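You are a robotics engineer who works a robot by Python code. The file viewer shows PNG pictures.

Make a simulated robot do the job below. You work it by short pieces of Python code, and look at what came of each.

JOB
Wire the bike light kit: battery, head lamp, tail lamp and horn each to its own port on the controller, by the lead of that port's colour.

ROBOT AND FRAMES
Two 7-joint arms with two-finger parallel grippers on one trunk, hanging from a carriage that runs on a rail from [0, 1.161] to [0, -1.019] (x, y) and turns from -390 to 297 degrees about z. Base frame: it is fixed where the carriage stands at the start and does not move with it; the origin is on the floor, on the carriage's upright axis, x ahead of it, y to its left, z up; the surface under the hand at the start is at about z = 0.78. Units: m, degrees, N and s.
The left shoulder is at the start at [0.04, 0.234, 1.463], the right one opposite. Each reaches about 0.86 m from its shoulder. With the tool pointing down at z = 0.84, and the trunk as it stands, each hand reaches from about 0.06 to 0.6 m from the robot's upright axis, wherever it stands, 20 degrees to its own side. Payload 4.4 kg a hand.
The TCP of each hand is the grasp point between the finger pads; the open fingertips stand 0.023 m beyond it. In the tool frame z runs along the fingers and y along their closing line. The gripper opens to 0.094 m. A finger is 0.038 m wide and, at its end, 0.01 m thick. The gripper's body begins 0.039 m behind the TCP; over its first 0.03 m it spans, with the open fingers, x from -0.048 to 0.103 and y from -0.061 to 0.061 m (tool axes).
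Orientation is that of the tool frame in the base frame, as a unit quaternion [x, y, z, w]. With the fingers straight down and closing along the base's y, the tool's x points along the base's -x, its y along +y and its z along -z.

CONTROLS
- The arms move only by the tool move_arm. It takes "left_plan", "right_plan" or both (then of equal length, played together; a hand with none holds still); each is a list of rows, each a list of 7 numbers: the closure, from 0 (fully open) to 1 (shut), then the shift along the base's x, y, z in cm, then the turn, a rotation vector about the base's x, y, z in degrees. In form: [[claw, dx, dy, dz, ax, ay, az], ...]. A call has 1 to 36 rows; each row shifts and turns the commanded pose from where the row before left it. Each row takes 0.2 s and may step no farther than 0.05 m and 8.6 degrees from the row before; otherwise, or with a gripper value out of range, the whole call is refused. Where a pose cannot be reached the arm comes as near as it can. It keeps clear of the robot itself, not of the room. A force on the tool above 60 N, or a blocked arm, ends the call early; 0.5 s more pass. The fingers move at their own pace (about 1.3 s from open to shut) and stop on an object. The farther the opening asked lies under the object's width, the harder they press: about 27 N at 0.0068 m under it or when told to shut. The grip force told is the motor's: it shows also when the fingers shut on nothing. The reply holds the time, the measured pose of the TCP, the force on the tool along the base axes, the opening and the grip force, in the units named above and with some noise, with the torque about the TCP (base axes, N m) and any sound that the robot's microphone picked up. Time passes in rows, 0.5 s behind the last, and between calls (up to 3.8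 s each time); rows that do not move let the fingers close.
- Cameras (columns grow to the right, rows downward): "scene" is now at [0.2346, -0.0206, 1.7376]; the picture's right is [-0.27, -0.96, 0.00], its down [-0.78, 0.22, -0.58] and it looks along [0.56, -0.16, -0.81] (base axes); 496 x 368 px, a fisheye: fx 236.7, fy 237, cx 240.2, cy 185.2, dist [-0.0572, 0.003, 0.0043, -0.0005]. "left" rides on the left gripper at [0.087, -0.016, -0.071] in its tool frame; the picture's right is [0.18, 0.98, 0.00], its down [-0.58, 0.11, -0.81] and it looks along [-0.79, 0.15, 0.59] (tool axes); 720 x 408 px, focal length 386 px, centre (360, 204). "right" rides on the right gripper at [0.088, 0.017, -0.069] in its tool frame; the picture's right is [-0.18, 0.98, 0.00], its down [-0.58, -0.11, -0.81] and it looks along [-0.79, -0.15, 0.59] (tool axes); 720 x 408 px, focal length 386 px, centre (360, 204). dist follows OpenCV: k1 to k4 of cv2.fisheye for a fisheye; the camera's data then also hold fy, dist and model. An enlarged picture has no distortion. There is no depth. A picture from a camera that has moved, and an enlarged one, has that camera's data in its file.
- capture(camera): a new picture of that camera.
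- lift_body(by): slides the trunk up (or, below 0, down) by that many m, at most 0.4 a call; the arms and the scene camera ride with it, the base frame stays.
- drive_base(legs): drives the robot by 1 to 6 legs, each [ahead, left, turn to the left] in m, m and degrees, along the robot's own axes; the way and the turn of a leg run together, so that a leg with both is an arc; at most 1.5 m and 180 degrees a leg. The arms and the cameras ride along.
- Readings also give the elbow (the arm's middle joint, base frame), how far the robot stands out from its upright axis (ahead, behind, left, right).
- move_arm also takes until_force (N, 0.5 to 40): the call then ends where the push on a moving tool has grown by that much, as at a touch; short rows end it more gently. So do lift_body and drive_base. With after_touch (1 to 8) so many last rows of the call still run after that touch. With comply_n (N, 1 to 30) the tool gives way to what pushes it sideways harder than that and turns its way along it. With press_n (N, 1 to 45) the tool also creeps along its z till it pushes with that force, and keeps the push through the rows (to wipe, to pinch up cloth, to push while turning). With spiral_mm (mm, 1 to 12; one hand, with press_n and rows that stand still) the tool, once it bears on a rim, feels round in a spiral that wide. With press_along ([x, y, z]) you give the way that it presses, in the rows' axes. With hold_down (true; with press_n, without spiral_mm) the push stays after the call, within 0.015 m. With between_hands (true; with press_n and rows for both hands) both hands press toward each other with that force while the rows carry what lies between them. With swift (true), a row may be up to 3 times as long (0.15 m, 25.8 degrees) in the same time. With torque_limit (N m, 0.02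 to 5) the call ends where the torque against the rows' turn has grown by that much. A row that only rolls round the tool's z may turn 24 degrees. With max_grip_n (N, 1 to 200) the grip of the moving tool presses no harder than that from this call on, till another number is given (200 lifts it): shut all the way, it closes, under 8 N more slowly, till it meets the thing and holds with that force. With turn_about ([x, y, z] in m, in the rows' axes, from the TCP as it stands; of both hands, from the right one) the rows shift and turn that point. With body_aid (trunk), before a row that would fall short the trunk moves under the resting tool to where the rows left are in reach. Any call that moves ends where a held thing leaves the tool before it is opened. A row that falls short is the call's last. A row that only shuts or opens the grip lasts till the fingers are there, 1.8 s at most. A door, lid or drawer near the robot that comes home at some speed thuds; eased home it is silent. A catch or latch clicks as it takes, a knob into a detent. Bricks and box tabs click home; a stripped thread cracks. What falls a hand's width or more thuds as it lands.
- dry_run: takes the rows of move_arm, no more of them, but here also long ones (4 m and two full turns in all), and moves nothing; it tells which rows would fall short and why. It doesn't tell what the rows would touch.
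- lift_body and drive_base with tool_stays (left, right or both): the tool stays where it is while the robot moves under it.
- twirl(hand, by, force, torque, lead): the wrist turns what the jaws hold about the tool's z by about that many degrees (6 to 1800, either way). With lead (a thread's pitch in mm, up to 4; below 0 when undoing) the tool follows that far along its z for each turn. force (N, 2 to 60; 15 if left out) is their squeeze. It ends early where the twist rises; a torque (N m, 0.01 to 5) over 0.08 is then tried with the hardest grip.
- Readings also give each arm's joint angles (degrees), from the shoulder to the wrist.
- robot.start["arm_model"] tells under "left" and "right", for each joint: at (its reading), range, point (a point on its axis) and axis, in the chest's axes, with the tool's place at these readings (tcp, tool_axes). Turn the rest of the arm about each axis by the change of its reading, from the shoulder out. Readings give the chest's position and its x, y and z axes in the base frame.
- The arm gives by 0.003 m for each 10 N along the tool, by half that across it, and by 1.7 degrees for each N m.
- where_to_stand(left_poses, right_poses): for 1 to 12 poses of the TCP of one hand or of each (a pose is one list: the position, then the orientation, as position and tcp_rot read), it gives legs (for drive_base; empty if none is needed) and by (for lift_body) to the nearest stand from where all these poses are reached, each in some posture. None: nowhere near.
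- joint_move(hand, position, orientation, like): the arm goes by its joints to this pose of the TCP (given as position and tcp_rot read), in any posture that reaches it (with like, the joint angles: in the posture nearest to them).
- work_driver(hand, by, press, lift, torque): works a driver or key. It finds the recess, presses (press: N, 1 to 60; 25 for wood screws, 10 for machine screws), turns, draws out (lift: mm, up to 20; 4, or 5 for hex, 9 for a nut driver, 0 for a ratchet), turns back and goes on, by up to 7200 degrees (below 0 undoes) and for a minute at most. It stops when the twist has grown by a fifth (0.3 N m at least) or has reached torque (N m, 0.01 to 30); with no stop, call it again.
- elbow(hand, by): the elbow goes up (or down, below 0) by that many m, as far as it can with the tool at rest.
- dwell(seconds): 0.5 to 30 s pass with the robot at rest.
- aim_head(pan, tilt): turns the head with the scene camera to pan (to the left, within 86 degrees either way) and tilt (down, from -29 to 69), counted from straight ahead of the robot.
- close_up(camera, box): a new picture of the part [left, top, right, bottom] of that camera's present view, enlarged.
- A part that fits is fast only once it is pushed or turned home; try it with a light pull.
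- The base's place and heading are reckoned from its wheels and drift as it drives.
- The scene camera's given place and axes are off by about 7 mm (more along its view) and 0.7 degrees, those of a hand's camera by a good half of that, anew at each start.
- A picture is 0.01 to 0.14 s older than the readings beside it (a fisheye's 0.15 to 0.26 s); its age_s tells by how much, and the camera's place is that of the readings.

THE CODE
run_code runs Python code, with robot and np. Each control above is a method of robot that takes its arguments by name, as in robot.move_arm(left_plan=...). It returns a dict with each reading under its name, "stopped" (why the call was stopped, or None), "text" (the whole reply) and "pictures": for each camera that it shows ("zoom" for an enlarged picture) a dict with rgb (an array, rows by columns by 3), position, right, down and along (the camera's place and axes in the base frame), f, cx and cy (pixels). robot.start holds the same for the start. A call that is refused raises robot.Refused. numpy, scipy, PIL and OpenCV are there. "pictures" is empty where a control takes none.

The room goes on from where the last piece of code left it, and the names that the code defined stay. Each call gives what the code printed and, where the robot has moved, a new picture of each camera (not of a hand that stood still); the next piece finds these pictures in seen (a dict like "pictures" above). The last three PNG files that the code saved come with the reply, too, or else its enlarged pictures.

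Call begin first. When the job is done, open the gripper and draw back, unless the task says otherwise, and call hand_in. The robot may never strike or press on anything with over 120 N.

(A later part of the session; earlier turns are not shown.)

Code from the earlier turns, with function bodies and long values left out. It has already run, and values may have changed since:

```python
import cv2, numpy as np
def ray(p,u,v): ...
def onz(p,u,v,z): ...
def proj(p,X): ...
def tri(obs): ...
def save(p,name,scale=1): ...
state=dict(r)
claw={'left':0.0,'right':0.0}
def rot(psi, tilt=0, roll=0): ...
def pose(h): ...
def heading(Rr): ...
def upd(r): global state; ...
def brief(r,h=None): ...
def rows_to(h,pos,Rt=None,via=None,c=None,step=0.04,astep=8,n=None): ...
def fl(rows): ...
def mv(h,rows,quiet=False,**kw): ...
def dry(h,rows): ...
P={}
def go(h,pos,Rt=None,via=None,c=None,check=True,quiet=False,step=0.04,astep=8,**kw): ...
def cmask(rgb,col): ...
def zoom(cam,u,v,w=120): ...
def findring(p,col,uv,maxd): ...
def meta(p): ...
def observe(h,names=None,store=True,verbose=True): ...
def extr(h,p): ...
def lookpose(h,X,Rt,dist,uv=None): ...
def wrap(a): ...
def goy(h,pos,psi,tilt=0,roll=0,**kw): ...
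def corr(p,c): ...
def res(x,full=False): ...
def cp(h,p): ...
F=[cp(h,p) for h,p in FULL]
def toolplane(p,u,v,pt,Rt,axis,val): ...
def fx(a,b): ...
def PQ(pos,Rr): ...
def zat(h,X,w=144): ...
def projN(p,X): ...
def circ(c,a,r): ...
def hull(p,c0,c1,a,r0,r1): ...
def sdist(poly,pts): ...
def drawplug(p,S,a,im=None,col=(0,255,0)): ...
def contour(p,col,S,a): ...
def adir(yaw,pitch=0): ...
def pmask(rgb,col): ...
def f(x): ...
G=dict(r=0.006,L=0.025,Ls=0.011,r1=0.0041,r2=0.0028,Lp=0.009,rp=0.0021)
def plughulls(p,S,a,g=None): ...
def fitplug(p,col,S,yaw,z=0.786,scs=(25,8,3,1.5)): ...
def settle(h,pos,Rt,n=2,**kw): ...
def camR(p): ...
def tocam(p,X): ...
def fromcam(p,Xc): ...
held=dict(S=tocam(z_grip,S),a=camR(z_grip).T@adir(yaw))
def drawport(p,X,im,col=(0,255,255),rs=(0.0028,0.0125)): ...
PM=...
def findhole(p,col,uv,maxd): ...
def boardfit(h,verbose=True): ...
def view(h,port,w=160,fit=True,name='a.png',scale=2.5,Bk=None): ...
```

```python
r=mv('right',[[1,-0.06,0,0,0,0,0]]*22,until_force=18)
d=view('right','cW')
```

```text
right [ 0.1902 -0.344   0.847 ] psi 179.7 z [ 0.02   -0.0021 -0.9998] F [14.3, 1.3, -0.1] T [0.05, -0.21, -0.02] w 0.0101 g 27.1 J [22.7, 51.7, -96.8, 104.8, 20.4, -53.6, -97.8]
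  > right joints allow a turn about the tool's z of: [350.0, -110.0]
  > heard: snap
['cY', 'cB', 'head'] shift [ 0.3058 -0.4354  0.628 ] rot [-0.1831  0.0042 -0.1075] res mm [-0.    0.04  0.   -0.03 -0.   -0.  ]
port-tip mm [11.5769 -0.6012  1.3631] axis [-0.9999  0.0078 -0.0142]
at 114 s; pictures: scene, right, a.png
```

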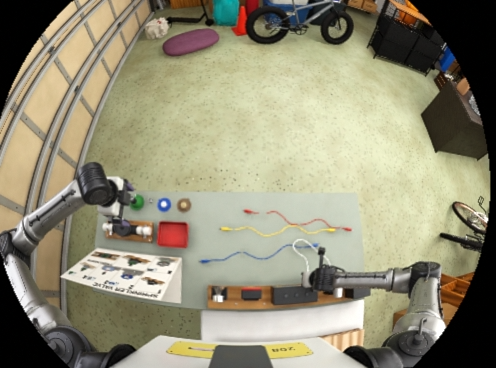

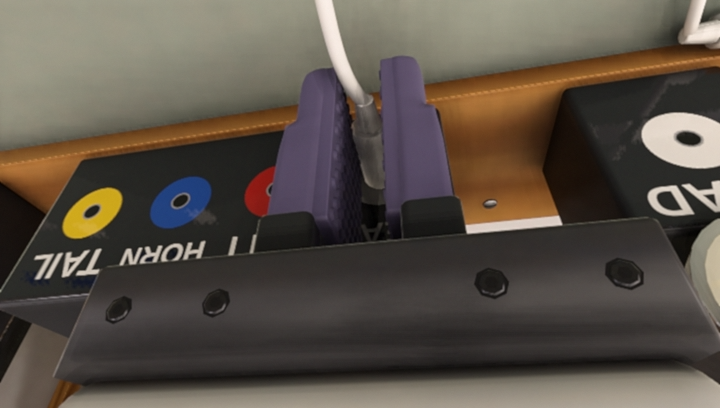

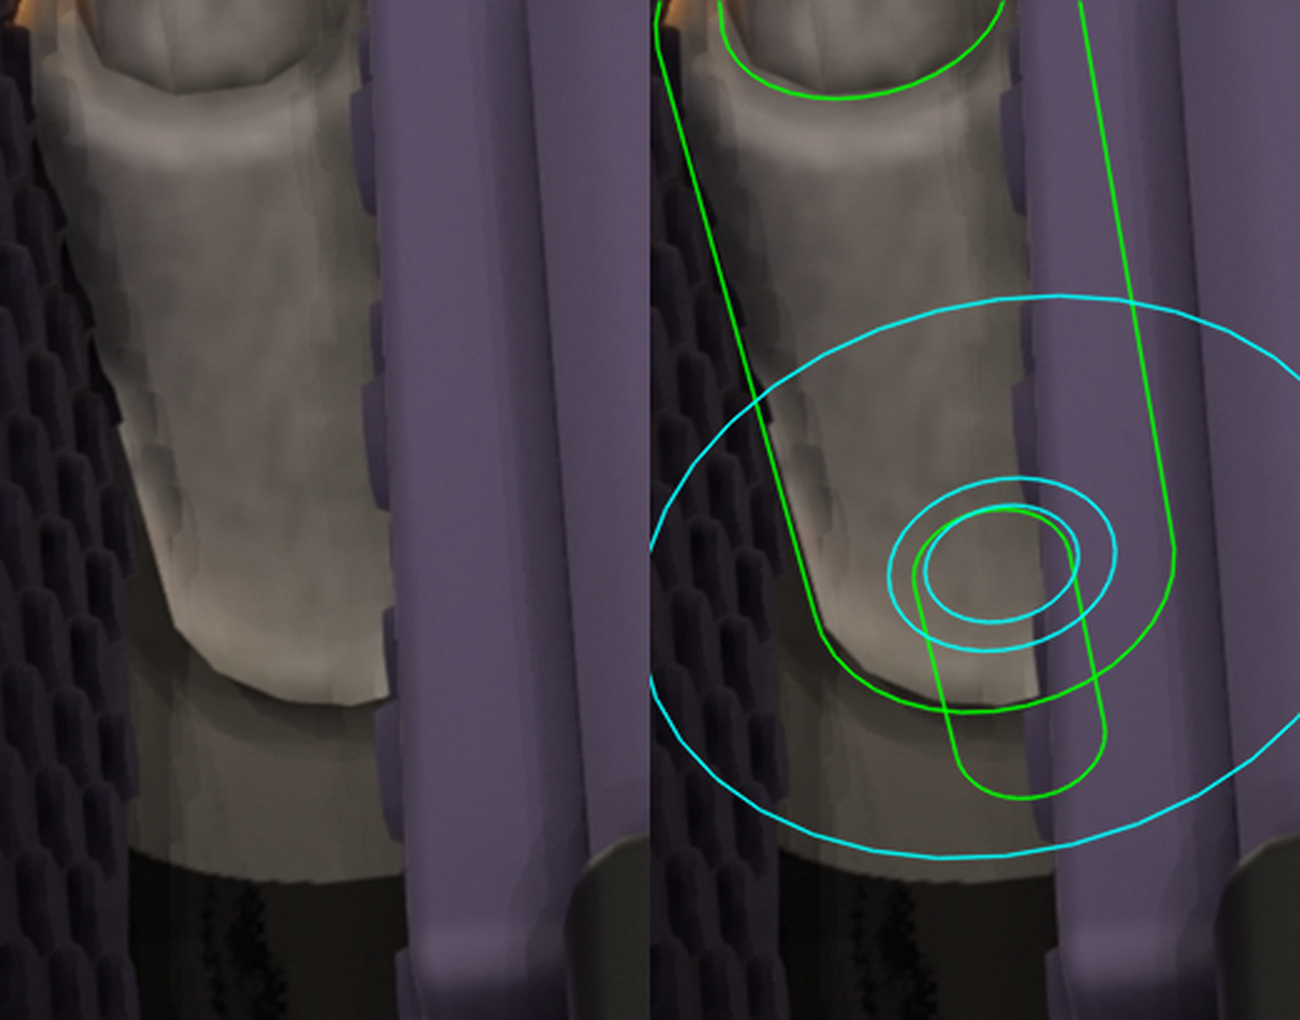

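```python
def still(h,n=3): return [[claw[h],0,0,0,0,0,0]]*n
for i in range(6):
    r=mv('right',[[1,0.1,0,0,0,0,0]]*2+still('right'),quiet=True); print(state['right_position'],state['right_ft_force'],[l for l in r['text'].split('\n') if 'heard' in l])
    if state['right_ft_force'][0]<-1.5: break
d=view('right','cW')
```

```text
[0.1902, -0.344, 0.847] [11.6, 1.9, -2.4] []
[0.1902, -0.344, 0.8469] [8.1, 1.8, -1.5] []
[0.1903, -0.344, 0.8468] [7.3, 1.4, -1.5] []
[0.1903, -0.344, 0.8467] [4.2, 1.0, -1.0] []
[0.1904, -0.344, 0.8465] [0.7, 2.1, 1.1] []
[0.1917, -0.3451, 0.846] [-3.2, 1.5, 0.1] []
['cY', 'cB', 'head'] shift [-0.5451  0.1198  0.2851] rot [-0.0629  0.0083 -0.0894] res mm [ 0.01  0.03 -0.01 -0.03  0.    0.  ]
port-tip mm [11.6425 -0.557   1.2367] axis [-1.      0.0066  0.0074]
at 121 s; pictures: scene, a.png
```

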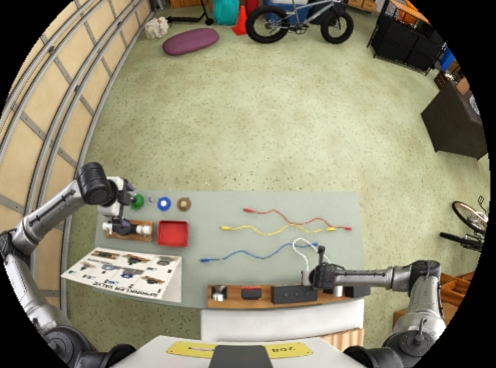

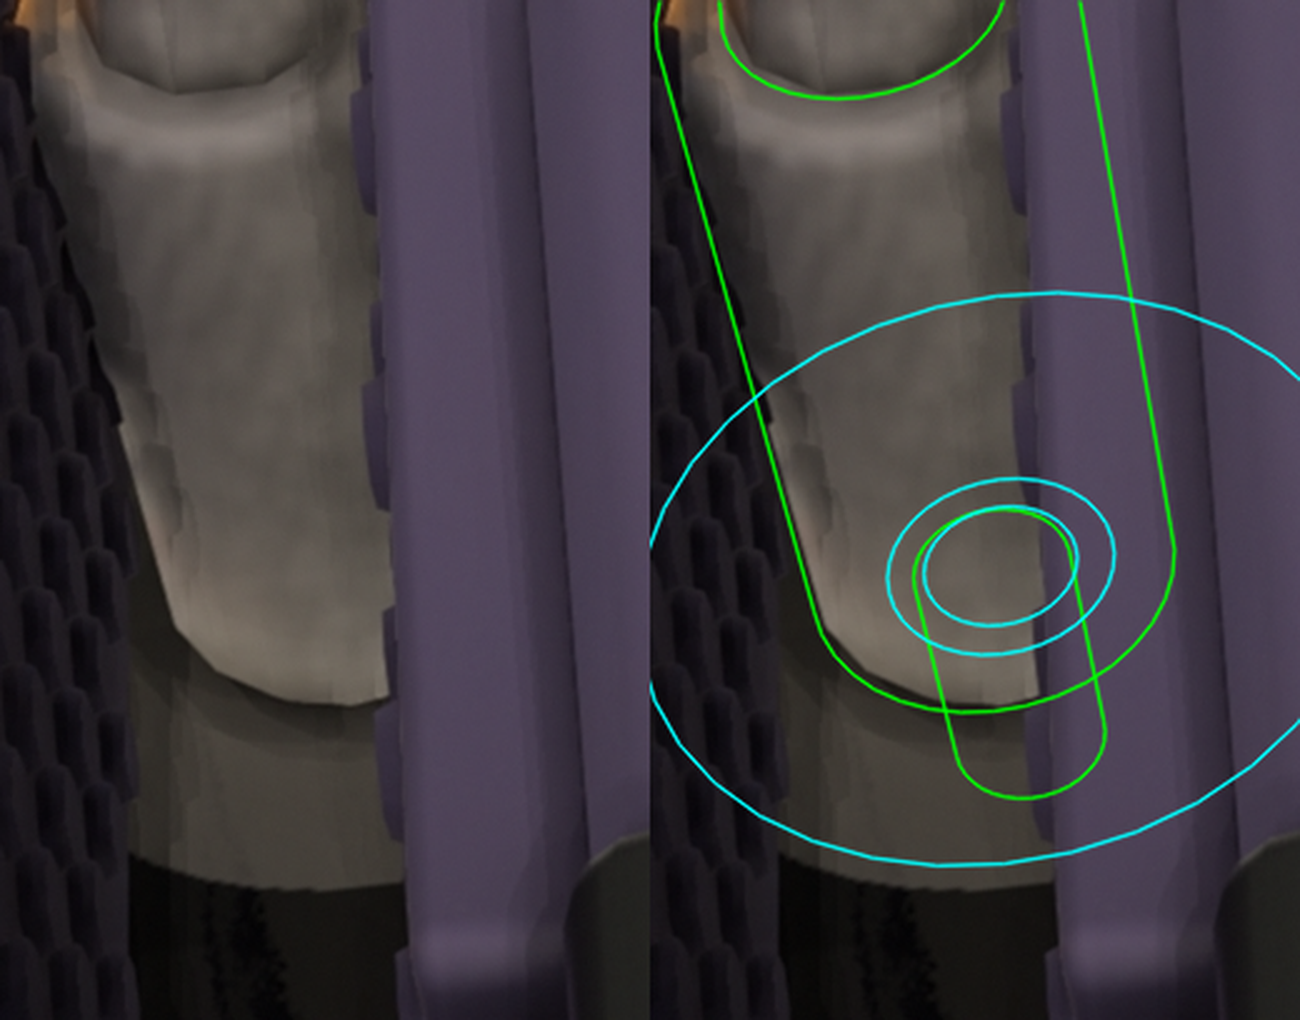

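```python
B,p=boardfit('right')
REF={'right':dict(S=tocam(p,B['cW']),a=held['a'].copy(),model=held['S'].copy())}
print(REF, 'tool',pose('right')[1].inv().apply(B['cW']-pose('right')[0]))
mv('right',[[1,-0.15,0,0,0,0,0]]+still('right'))
mv('right',[[0.70,0,0,0,0,0,0]]*2)
mv('right',[[0.70,0.2,0,1.5,0,0,0]]*3)
goy('right',[0.25,-0.40,0.92],135,15,c=0.3)
zz=zat('right',PM['cW'],200); save(zz,'a.png')
```

```text
['cY', 'cB', 'head'] shift [-0.5446  0.1193  0.2819] rot [-0.0618  0.0083 -0.089 ] res mm [ 0.01  0.03 -0.01 -0.03  0.    0.  ]
{'right': {'S': array([ 0.0077, -0.01  ,  0.14  ]), 'a': array([0.1872, 0.5923, 0.7837]), 'model': array([ 0.0075, -0.01  ,  0.1421])}} tool [-0.0266 -0.0011  0.0176]
right [ 0.1917 -0.3451  0.8461] psi 179.7 z [-0.    -0.002 -1.   ] F [-0.6, 0.2, 0.2] T [0.0, 0.01, -0.03] w 0.0101 g 26.5 J [23.5, 51.4, -97.0, 104.4, 22.4, -53.6, -99.0]
  > right joints allow a turn about the tool's z of: [350.0, -110.0]
right [ 0.1917 -0.3451  0.8461] psi 179.7 z [-0.    -0.002 -1.   ] F [-0.4, -0.2, 0.3] T [0.02, -0.04, 0.01] w 0.0286 g 0.0 J [23.5, 51.4, -97.0, 104.4, 22.4, -53.6, -99.0]
  > right joints allow a turn about the tool's z of: [350.0, -110.0]
right [ 0.1975 -0.3453  0.8917] psi 179.7 z [-0.    -0.002 -1.   ] F [0.5, -0.2, 0.7] T [0.03, 0.01, -0.01] w 0.0286 g 0.0 J [26.0, 55.6, -96.4, 113.2, 24.2, -58.5, -99.2]
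  > right joints allow a turn about the tool's z of: [360.0, -110.0]
right [ 0.2502 -0.3992  0.9194] psi 135.1 z [-0.177   0.1845 -0.9668] F [0.1, -0.2, 0.3] T [0.02, -0.02, 0.02] w 0.0656 g 0.1 J [28.3, 63.0, -85.5, 106.5, 60.5, -50.7, -87.5]
  > right joints allow a turn about the tool's z of: [340.0, -90.0]
at 126 s; pictures: scene, right, a.png
```

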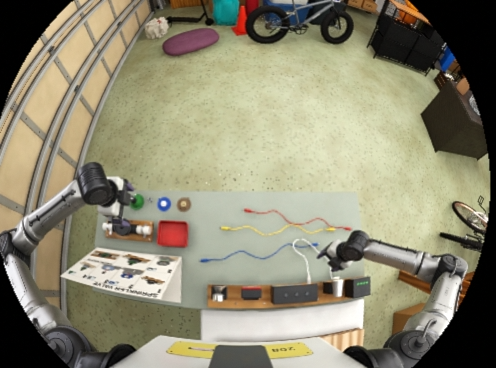

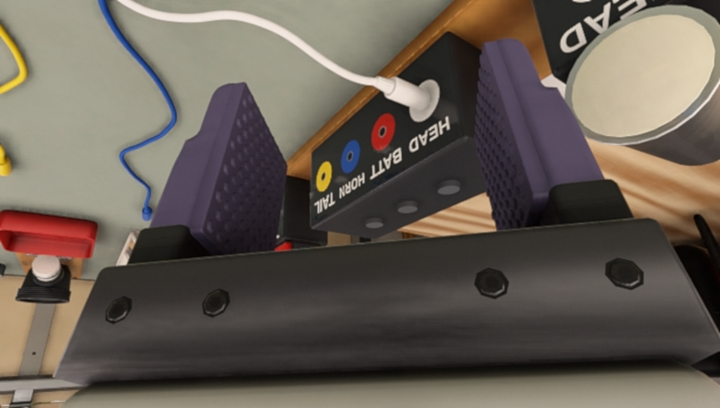

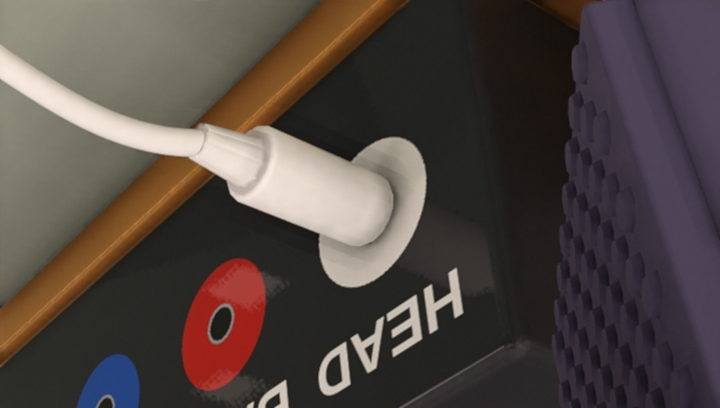

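```python
goy('right',[0.29,-0.50,0.93],150,-10,c=0.3)
pa=cp('right',robot.capture(camera='right')['pictures']['right']); save(pa,'a.png')
goy('right',[0.30,-0.56,0.98],100,-10,c=0.0)
P['s']=robot.close_up(camera='scene',box=[250,200,380,310])['pictures']['zoom']; save(P['s'],'b.png',1.6)
```

```text
right [ 0.2896 -0.4994  0.9298] psi 150.1 z [ 0.1475 -0.0889 -0.9851] F [-0.7, 0.2, 0.1] T [-0.03, 0.0, -0.02] w 0.0656 g 0.1 J [27.4, 70.2, -85.1, 106.6, 32.1, -47.3, -87.7]
  > right joints allow a turn about the tool's z of: [360.0, -110.0]
right [ 0.3007 -0.561   0.9799] psi 99.6 z [ 0.0297 -0.1686 -0.9852] F [0.3, 0.9, 0.0] T [0.0, -0.02, 0.0] w 0.0935 g 0.1 J [26.5, 76.7, -75.9, 106.9, 47.1, -55.4, -53.1]
  > right joints allow a turn about the tool's z of: [230.0, -120.0]
at 129 s; pictures: scene, right, a.png, b.png
```

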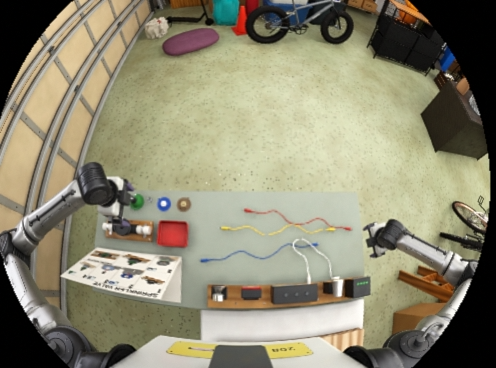

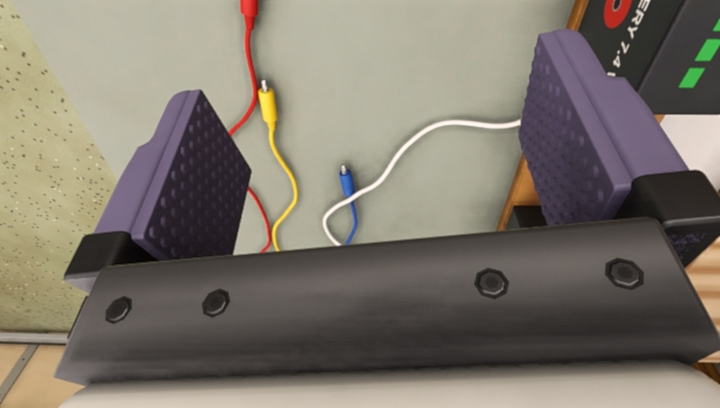

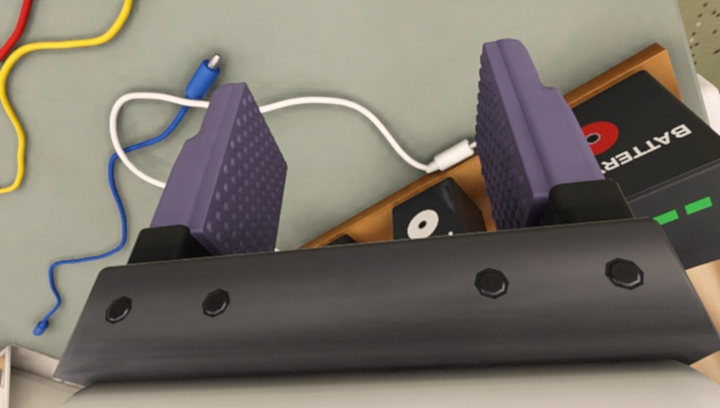

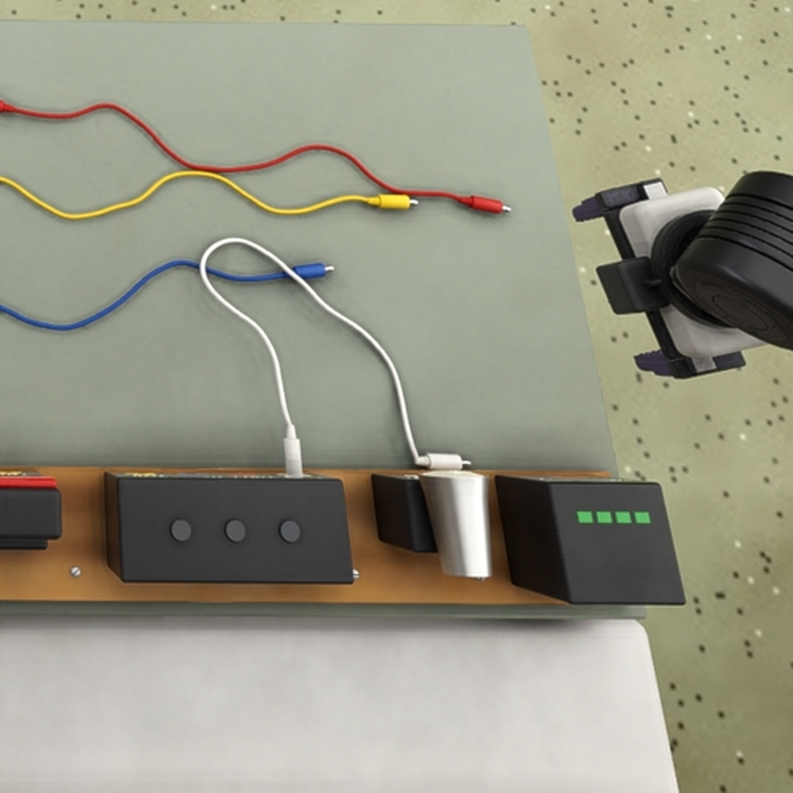

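```python
for uv in [(455,155),(425,168),(400,150),(380,125),(360,108),(320,98),(280,104)]: print(uv,onz(pa,*uv,0.783))
goy('right',[0.26,-0.45,0.90],180,0,c=0.6)
go('right',[0.24,-0.435,0.84],rot(185),c=0.6)
pb=cp('right',robot.capture(camera='right')['pictures']['right'])
```

```text
(455, 155) [ 0.1706 -0.4793  0.783 ]
(425, 168) [ 0.1743 -0.4554  0.783 ]
(400, 150) [ 0.1997 -0.4506  0.783 ]
(380, 125) [ 0.2256 -0.4524  0.783 ]
(360, 108) [ 0.2446 -0.4502  0.783 ]
(320, 98) [ 0.2671 -0.4344  0.783 ]
(280, 104) [ 0.2812 -0.4103  0.783 ]
right [ 0.2594 -0.4488  0.9001] psi -179.9 z [ 0.008 -0.004 -1.   ] F [-0.1, 0.1, -0.4] T [0.0, -0.02, -0.01] w 0.0374 g 0.0 J [30.8, 64.6, -92.8, 104.9, 39.6, -47.4, -118.3]
  > right joints allow a turn about the tool's z of: [360.0, -80.0]
right [ 0.2398 -0.4355  0.8397] psi -175.1 z [-0.0043  0.0058 -1.    ] F [-0.3, -0.2, 0.4] T [0.02, 0.05, -0.01] w 0.0374 g 0.1 J [26.9, 57.6, -94.8, 95.3, 35.7, -42.1, -120.4]
  > right joints allow a turn about the tool's z of: [360.0, -90.0]
at 133 s; pictures: scene, right
```

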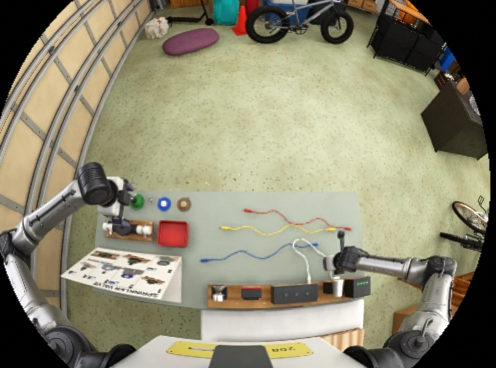

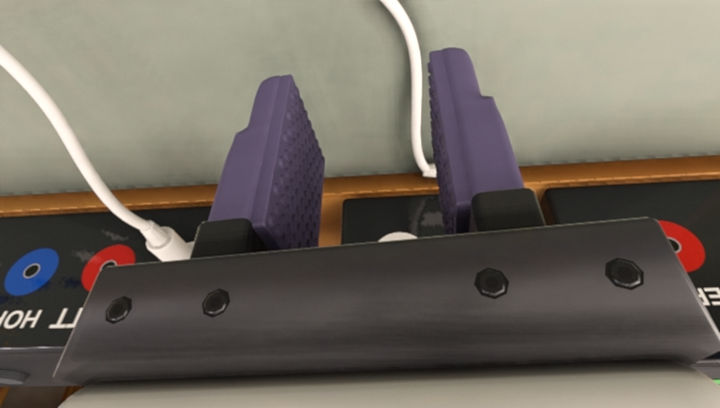

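```python
for uv in [(423,170),(417,140),(417,100),(416,65),(408,30),(390,3)]: print(uv,onz(pb,*uv,0.783))
go('right',[0.233,-0.4485,0.812],rot(185),c=0.68,step=0.015)
r=mv('right',[[0.68,0,0,-0.1,0,0,0]]*13,until_force=2.5)
```

```text
(423, 170) [ 0.17   -0.4568  0.783 ]
(417, 140) [ 0.1913 -0.4534  0.783 ]
(417, 100) [ 0.2144 -0.453   0.783 ]
(416, 65) [ 0.2311 -0.4524  0.783 ]
(408, 30) [ 0.2454 -0.4493  0.783 ]
(390, 3) [ 0.2555 -0.4434  0.783 ]
right [ 0.2326 -0.4483  0.813 ] psi -175.1 z [-0.0043  0.0058 -1.    ] F [0.3, 0.5, -0.3] T [0.03, -0.01, 0.03] w 0.0304 g 0.0 J [25.4, 55.4, -95.5, 88.8, 36.1, -37.6, -121.8]
  > right joints allow a turn about the tool's z of: [360.0, -90.0]
right [ 0.2331 -0.448   0.8038] psi -175.1 z [-0.0042  0.0038 -1.    ] F [-0.8, 0.7, 0.2] T [0.0, -0.02, 0.04] w 0.0304 g 0.1 J [25.0, 54.3, -95.6, 86.8, 36.2, -36.7, -122.1]
STOPPED stopped in row 11 (right hand): the force on the tool changed by as much as was asked; the commanded pose now lies on the row's line, as far along as the tool got
  > right joints allow a turn about the tool's z of: [360.0, -100.0]
  > stopped in row 11 (right hand): the force on the tool changed by as much as was asked; the commanded pose now lies on the row's line, as far along as the tool got
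at 136 s; pictures: scene, right
```

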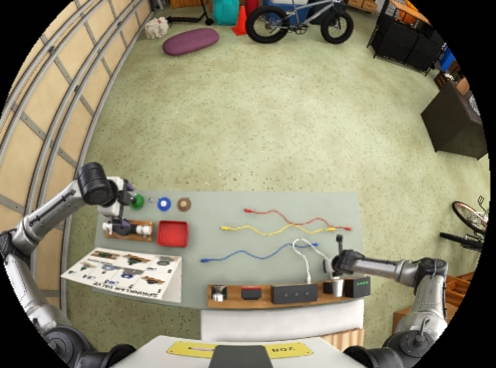

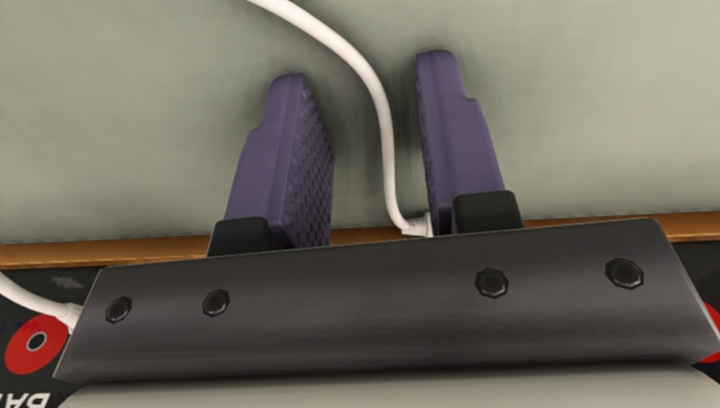

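```python
r=mv('right',[[0.68,0,0,0.03,0,0,0],[1,0,0,0,0,0,0],[1,0,0,0,0,0,0]])
r=mv('right',[[1,0.1,0,0.2,0,0,0]]+[[1,0.6,-0.2,0.02,0,0,0]]*11,until_force=6)
```

```text
right [ 0.2331 -0.4479  0.8039] psi -175.1 z [-0.0037 -0.0082 -1.    ] F [0.8, -0.3, 0.4] T [0.05, -0.03, 0.03] w 0.0032 g 26.9 J [25.0, 54.2, -95.5, 86.9, 35.7, -37.3, -121.6]
  > right joints allow a turn about the tool's z of: [360.0, -100.0]
right [ 0.3009 -0.4712  0.8087] psi -175.1 z [-0.0037 -0.0062 -1.    ] F [-0.5, 0.3, -0.3] T [-0.05, 0.01, -0.01] w 0.0032 g 26.8 J [32.4, 52.1, -97.2, 78.9, 50.4, -35.9, -134.8]
  > right joints allow a turn about the tool's z of: [360.0, -80.0]
at 141 s; pictures: scene, right
```

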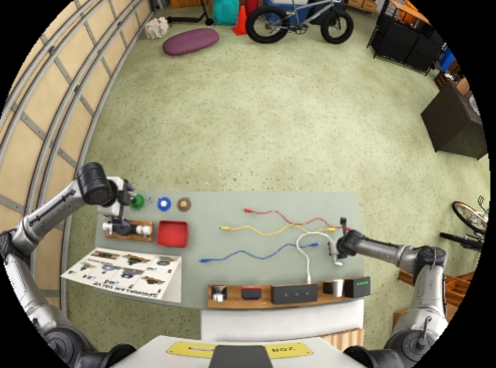

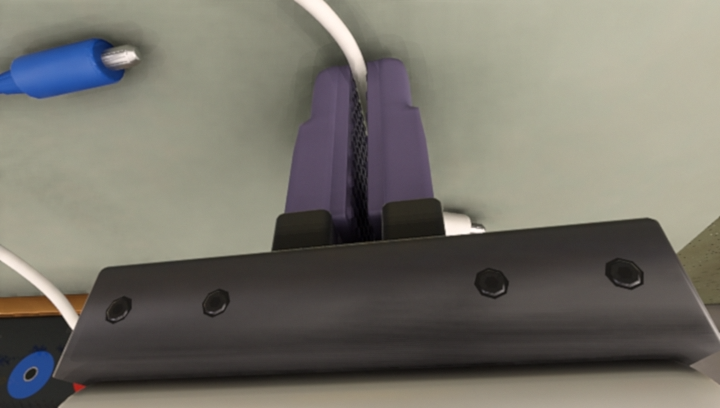

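```python
mv('right',[[1,0,0,-0.35,0,0,0],[0.72,0,0,0,0,0,0],[0.72,0,0,0,0,0,0]],quiet=True)
mv('right',[[0.72,0,0,1.5,0,0,0]]*4,quiet=True)
goy('right',[0.29,-0.49,0.90],180,0,c=0.0)
pa=cp('right',robot.capture(camera='right')['pictures']['right']); save(pa,'a.png')
goy('right',[0.30,-0.60,1.0],120,0,c=0.0)
P['s']=robot.close_up(camera='scene',box=[250,200,380,310])['pictures']['zoom']; save(P['s'],'b.png',1.6)
```

```text
right [ 0.2911 -0.4898  0.9006] psi -179.8 z [ 0.004  0.004 -1.   ] F [0.1, 0.1, -0.1] T [0.0, 0.0, -0.02] w 0.0939 g 0.1 J [35.7, 65.8, -94.8, 98.5, 49.1, -42.8, -128.4]
  > right joints allow a turn about the tool's z of: [360.0, -70.0]
right [ 0.2994 -0.6015  1.0003] psi 120.0 z [ 0.001   0.0017 -1.    ] F [0.8, 0.1, 0.0] T [-0.05, 0.01, 0.04] w 0.0939 g 0.0 J [36.0, 82.3, -84.6, 101.5, 68.9, -44.9, -92.6]
  > right joints allow a turn about the tool's z of: [260.0, -80.0]
at 147 s; pictures: scene, right, a.png, b.png
```

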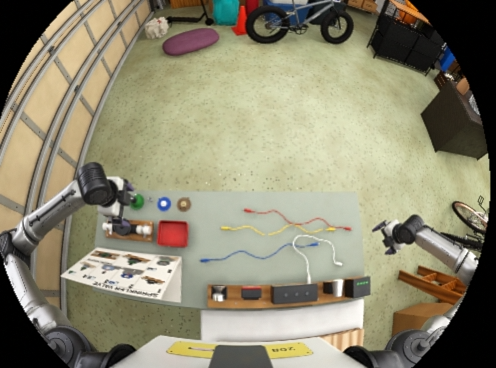

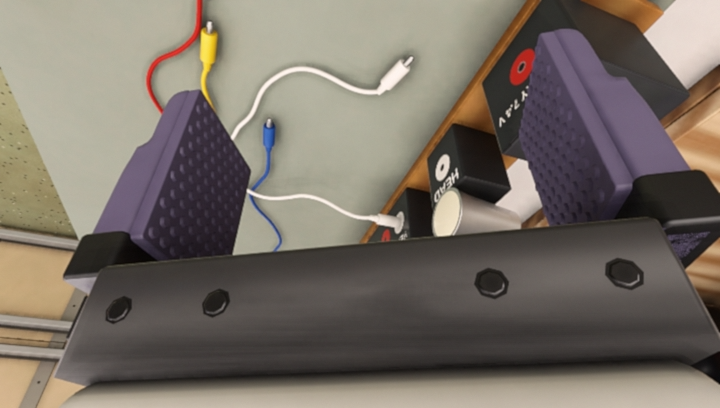

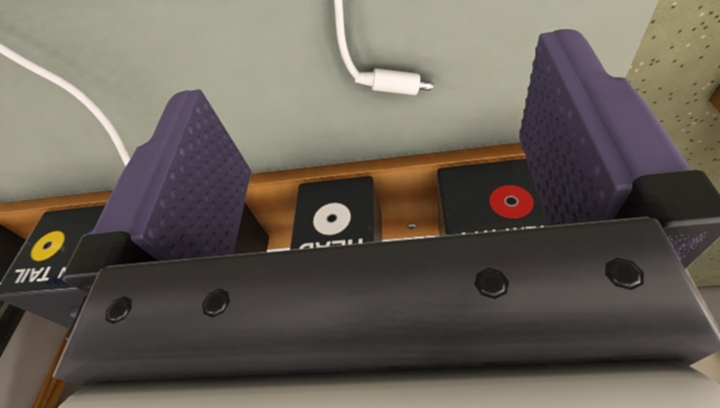

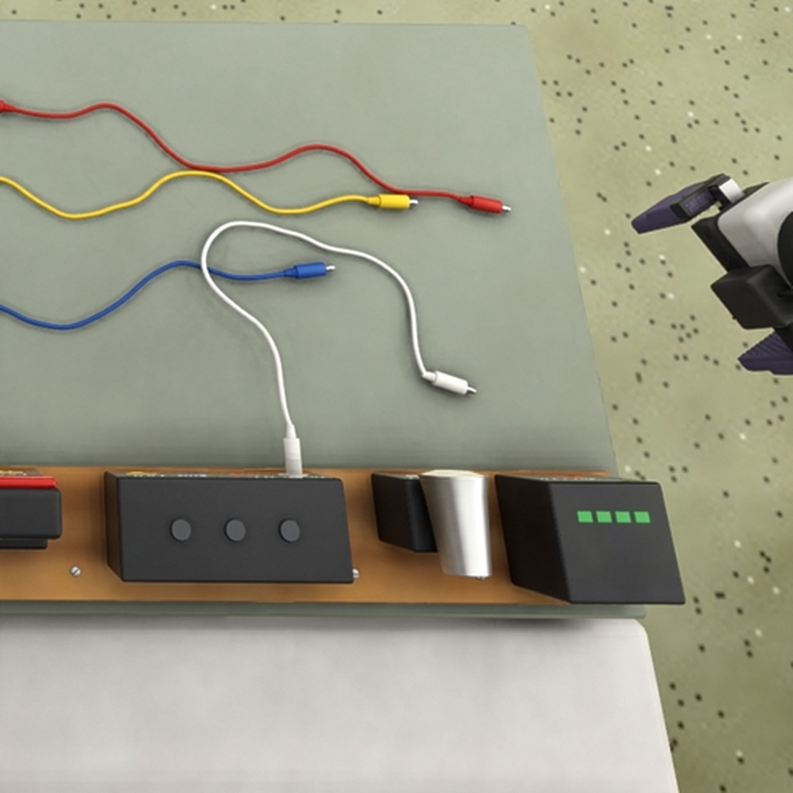

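```python
def poly(p,im,pts,col=(0,255,0),closed=True):
    q=projN(p,np.array(pts,float)); cv2.polylines(im,[np.round((q-.5)*16).astype(np.int32)],closed,col,1,cv2.LINE_AA,4)
def face(y0,y1,z0,z1,x=0.1655): return [[x,y0,z0],[x,y1,z0],[x,y1,z1],[x,y0,z1]]
def drawdev(p):
    im=cv2.resize(p['rgb'],None,fx=2,fy=2,interpolation=cv2.INTER_CUBIC); q=dict(p,f=p['f']*2,cx=p['cx']*2,cy=p['cy']*2)
    poly(q,im,face(-0.369,-0.199,0.792,0.862)); poly(q,im,face(-0.604,-0.514,0.792,0.872))
    for y in (-0.444,-0.004):
        if (np.array([0.168,y,0.88])-p['position'])@p['along']>0.05:
            poly(q,im,circ(np.array([0.1675,y,0.8825]),np.array([1.,0,0]),0.0235)); poly(q,im,face(y-0.024,y+0.024,0.792,0.86))
    poly(q,im,face(-0.153,-0.085,0.862,0.892))
    return im[:560]
save(np.vstack([drawdev(F[i]) for i in (6,10,1)])[::-1,::-1],'a.png')
```

```text
at 147 s; pictures: a.png
```

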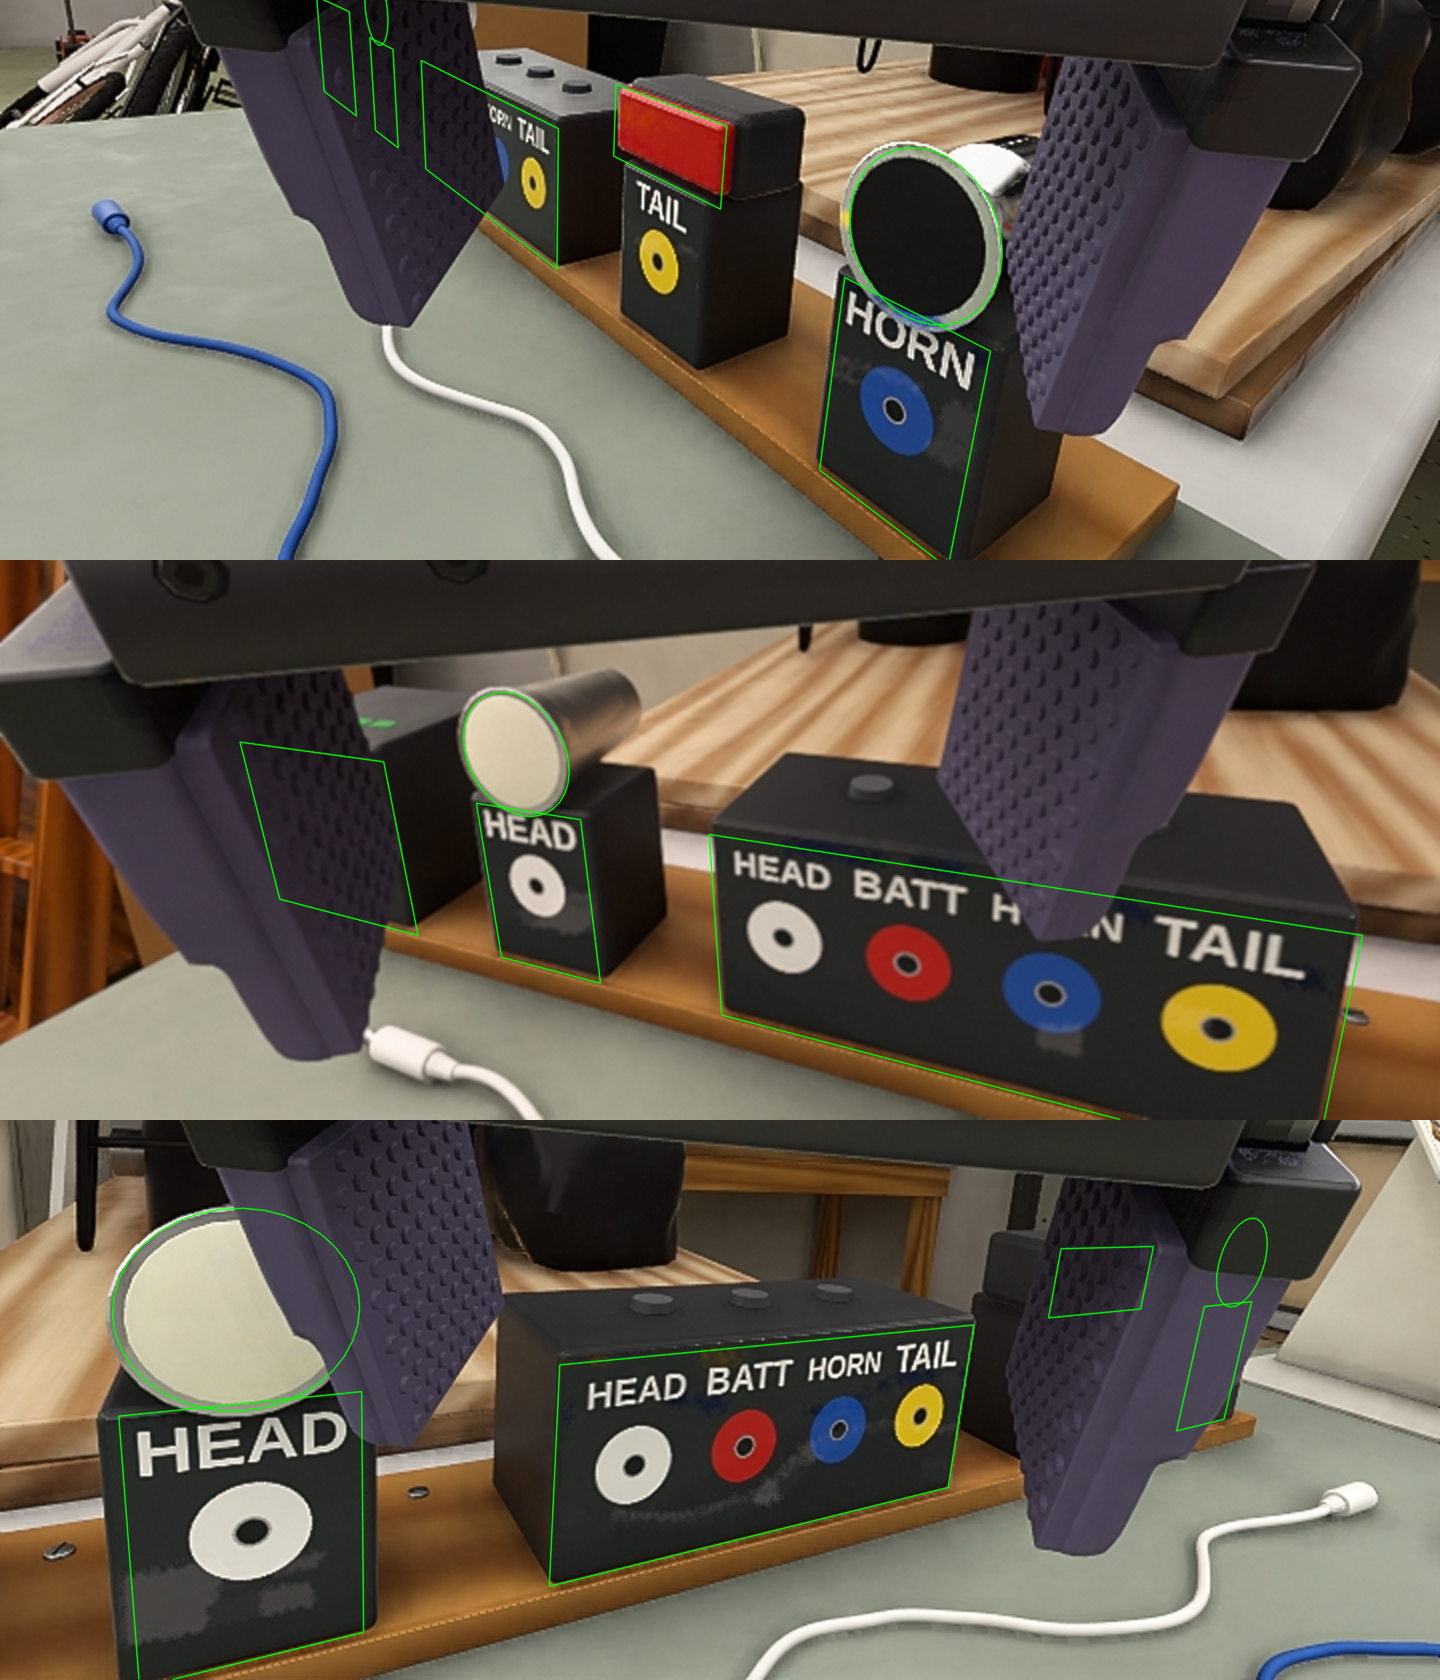

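```python
a=onz(pa,420,85,0.786);b=onz(pa,374,79,0.786); S=a; yaw=np.degrees(np.arctan2(*(a-b)[[1,0]])); print(S,yaw)
def hover(h,S,yaw,m,col,c=0.6,z=0.835,rev=False,via=None,w=200):
    T=S-adir(yaw)*(m+0.019); psi=yaw+180 if rev else yaw
    goy(h,[T[0],T[1],z],psi,0,c=c,step=0.025)
    zz=zat(h,S-adir(yaw)*0.013,w=w)
    S,yaw,im=fitplug(zz,col,S,yaw); print('plug',S,yaw); save(im,'a.png')
    return S,yaw
goy('right',[0.27,-0.48,0.92],185,0,c=0.45)
goy('right',[0.25,-0.47,0.90],yaw,0,c=0.45)
S,yaw=hover('right',S,yaw,0.014,'white',c=0.45)
```

```text
[ 0.2285 -0.5091  0.786 ] -108.66126769784307
right [ 0.2697 -0.4786  0.9199] psi -175.0 z [ 0.002   0.0001 -1.    ] F [-0.1, -0.6, -0.1] T [-0.03, 0.0, 0.0] w 0.0515 g 0.1 J [35.6, 68.6, -95.5, 105.4, 45.1, -45.6, -128.1]
  > right joints allow a turn about the tool's z of: [360.0, -50.0]
right [ 0.2481 -0.4697  0.8997] psi -108.4 z [ 0.0012 -0.0016 -1.    ] F [-0.7, -0.8, 0.9] T [0.01, 0.01, 0.0] w 0.0515 g 0.0 J [58.4, 61.4, -131.1, 103.8, 36.5, -35.0, -173.5]
  > right joints allow a turn about the tool's z of: [360.0, -10.0]
right [ 0.241  -0.4778  0.8353] psi -109.0 z [-0.0028  0.0005 -1.    ] F [0.2, -0.3, 0.4] T [-0.02, 0.01, -0.01] w 0.0515 g 0.1 J [49.8, 54.7, -129.4, 90.8, 33.8, -27.7, -169.5]
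  > right joints allow a turn about the tool's z of: [360.0, -20.0]
plug [ 0.2315 -0.508   0.786 ] -107.81450536568872
at 152 s; pictures: scene, right, a.png
```

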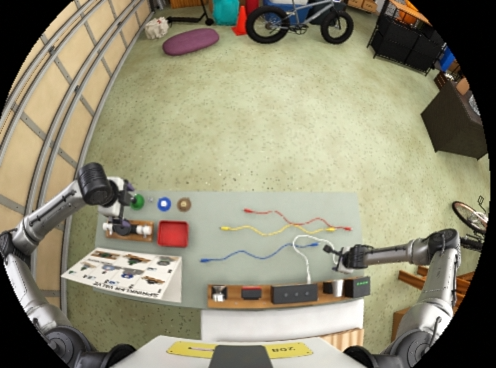

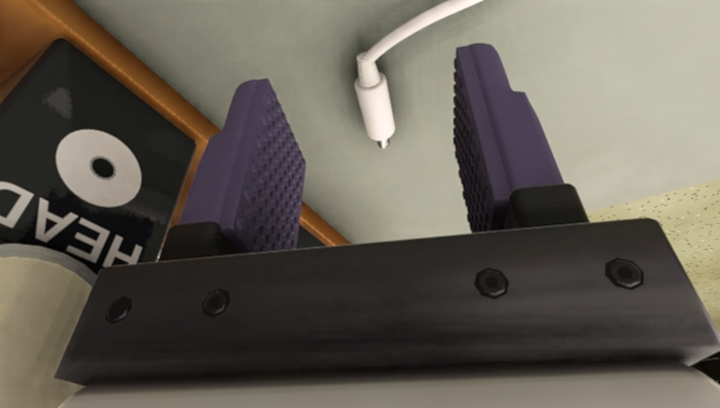

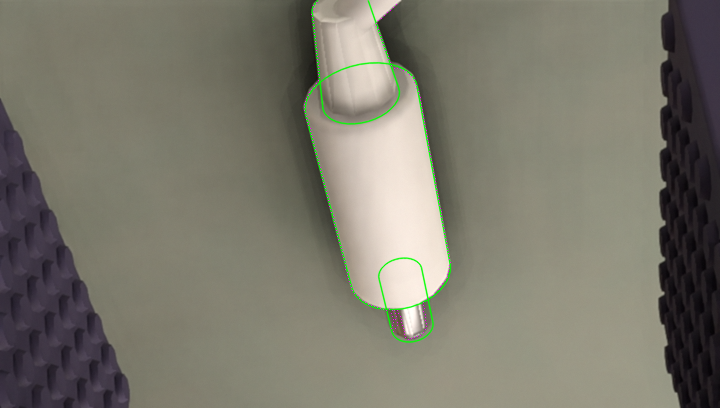

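```python
pp=cp('right',seen['right'])
ax=adir(yaw); ly=np.array([ax[1],-ax[0],0])
for uv in [(367,58),(390,40),(410,27),(435,14),(455,6),(475,0)]:
    X=onz(pp,*uv,0.783)-S; print(uv,'along %.1f lat %.1f'%(X@ax*1000,X@ly*1000))
```

```text
(367, 58) along -33.3 lat -0.4
(390, 40) along -38.5 lat -9.7
(410, 27) along -41.8 lat -17.0
(435, 14) along -44.6 lat -25.6
(455, 6) along -45.9 lat -32.1
(475, 0) along -46.5 lat -38.4
at 152 s; pictures: none, as the robot has not moved
```

```python
def descend(h,S,yaw,m,c=0.70,rev=False,lat=0.0):
    ax=adir(yaw); ly=np.array([-ax[1],ax[0],0])
    T=S-ax*(m+0.019)+ly*lat; psi=yaw+180 if rev else yaw
    goy(h,[T[0],T[1],0.825],psi,0,c=c,step=0.015,quiet=True)
    goy(h,[T[0],T[1],0.809],psi,0,c=c,step=0.01,quiet=True)
    return mv(h,[[c,0,0,-0.1,0,0,0]]*11,until_force=2.5)
def shut(h,up=0.05):
    return mv(h,[[claw[h],0,0,up,0,0,0],[1,0,0,0,0,0,0],[1,0,0,0,0,0,0]])
descend('right',S,yaw,-0.010)
if state['right_position'][2]<0.805:
    shut('right')
    p0,_=pose('right')
    mv('right',[[1,0,0,0.3,0,0,0]],quiet=True)
    K=np.array([0.275,-0.480,p0[2]+0.003])
    goy('right',K+adir(190)*0.027,190,0,step=0.006,astep=6)
```

```text
right [ 0.2337 -0.5003  0.8033] psi -108.1 z [-0.0028  0.0004 -1.    ] F [-0.5, 0.3, -0.5] T [0.02, -0.01, -0.02] w 0.0286 g 0.2 J [46.1, 52.0, -130.1, 82.4, 33.4, -21.4, -169.8]
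STOPPED stopped in row 8 (right hand): the force on the tool changed by as much as was asked; the commanded pose now lies on the row's line, as far along as the tool got
  > right joints allow a turn about the tool's z of: [360.0, -30.0]
  > stopped in row 8 (right hand): the force on the tool changed by as much as was asked; the commanded pose now lies on the row's line, as far along as the tool got
right [ 0.2338 -0.5     0.8038] psi -108.1 z [-0.0028  0.0004 -1.    ] F [-0.3, -0.3, -0.6] T [0.0, 0.0, -0.02] w 0.0108 g 27.3 J [46.2, 52.0, -130.1, 82.5, 33.4, -21.5, -169.8]
  > right joints allow a turn about the tool's z of: [360.0, -30.0]
right [ 0.2493 -0.4844  0.8069] psi -170.0 z [-0.0056 -0.0045 -1.    ] F [-0.8, -0.6, -0.6] T [0.0, 0.01, 0.04] w 0.0108 g 26.8 J [35.0, 54.9, -108.6, 83.1, 41.9, -30.0, -126.8]
  > right joints allow a turn about the tool's z of: [360.0, -80.0]
at 161 s; pictures: scene, right
```

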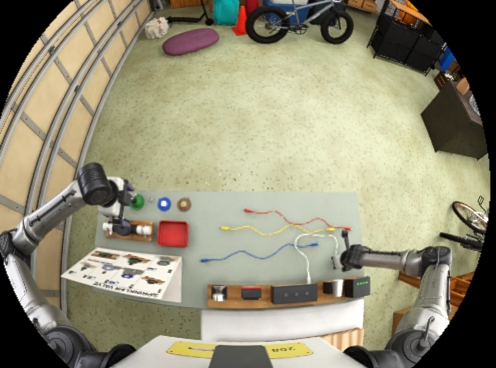

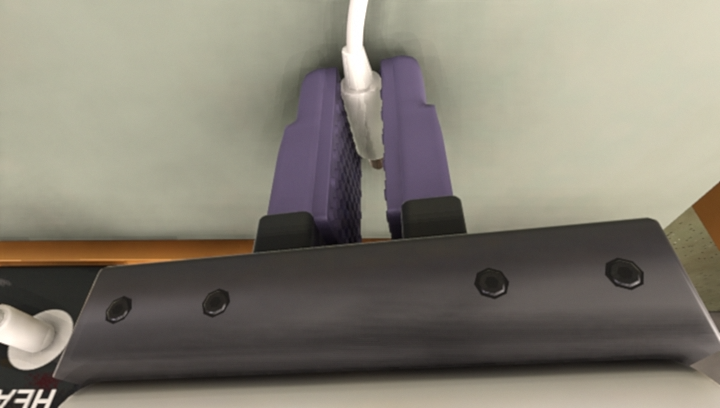

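```python
mv('right',[[1,0,0,-0.28,0,0,0],[0.70,0,0,0,0,0,0],[0.70,0,0,0,0,0,0]],quiet=True)
p0,_=pose('right'); S=p0+adir(190)*0.009; S[2]=0.786; yaw=190
mv('right',[[0.70,0,0,1.0,0,0,0]]*3,quiet=True)
S,yaw=hover('right',S,yaw,0.014,'white',c=0.68)
```

```text
right [ 0.273  -0.4796  0.8348] psi -170.1 z [ 0.0058  0.0025 -1.    ] F [-0.8, -0.2, 0.4] T [0.05, 0.0, -0.01] w 0.0297 g 0.1 J [39.0, 57.0, -108.6, 87.3, 44.9, -32.7, -129.1]
  > right joints allow a turn about the tool's z of: [360.0, -80.0]
plug [ 0.2388 -0.4922  0.786 ] 202.83297715323337
at 164 s; pictures: scene, right, a.png
```

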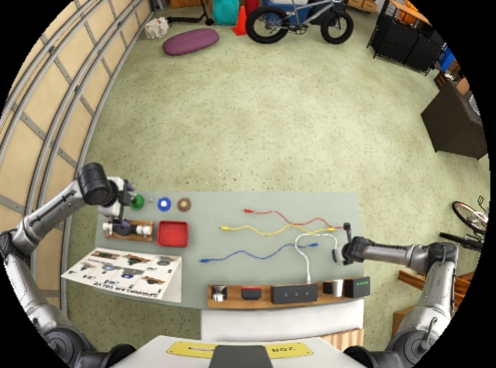

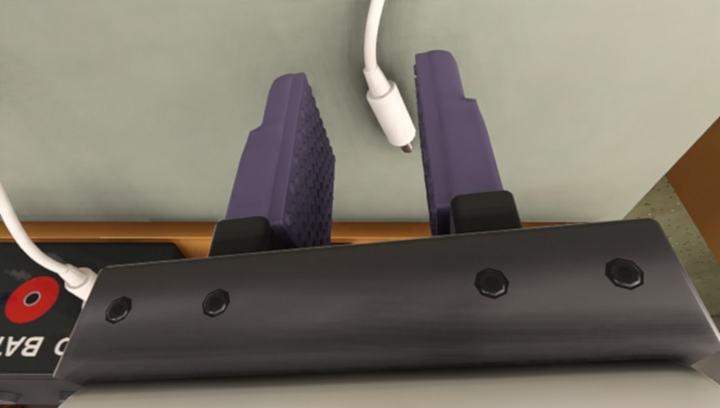

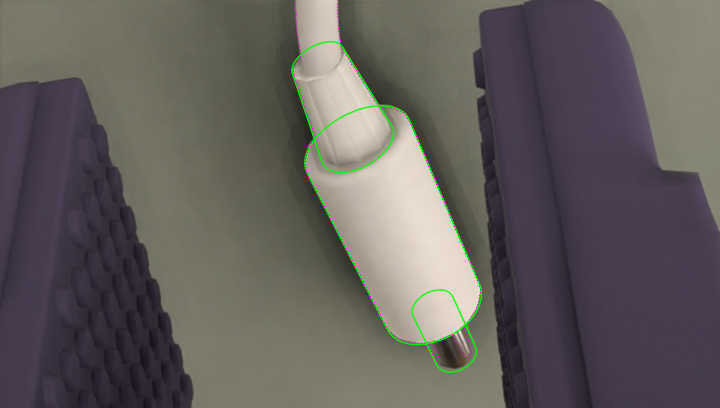

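```python
def attouch(h,S,yaw,col):
    zz=zat(h,S-adir(yaw)*0.013,w=180)
    Sr=fromcam(zz,REF[h]['S'])
    S2,y2,im=fitplug(zz,col,S,yaw,z=Sr[2]+0.0005); save(im,'a.png')
    Rt=pose(h)[1]; d=Rt.inv().apply(S2-Sr)
    print('z',Sr[2],'shoulder in tool x %.1f, lateral %.1f, yaw off %.1f'%((d[0]-0.0266)*1000,d[1]*1000,wrap(y2-heading(Rt))))
    return S2,y2,d
descend('right',S,yaw,0.014,c=0.66)
S2,y2,d=attouch('right',S,yaw,'white')
```

```text
right [ 0.2686 -0.4785  0.8031] psi -156.9 z [ 0.  0. -1.] F [0.4, -0.1, 0.3] T [0.0, -0.01, 0.02] w 0.0318 g 0.1 J [39.0, 52.4, -113.1, 80.6, 45.3, -28.4, -140.1]
STOPPED stopped in row 9 (right hand): the force on the tool changed by as much as was asked; the commanded pose now lies on the row's line, as far along as the tool got
  > right joints allow a turn about the tool's z of: [360.0, -70.0]
  > stopped in row 9 (right hand): the force on the tool changed by as much as was asked; the commanded pose now lies on the row's line, as far along as the tool got
z 0.7860819792767136 shoulder in tool x -38.9, lateral 2.9, yaw off 0.4
at 168 s; pictures: scene, right, a.png
```

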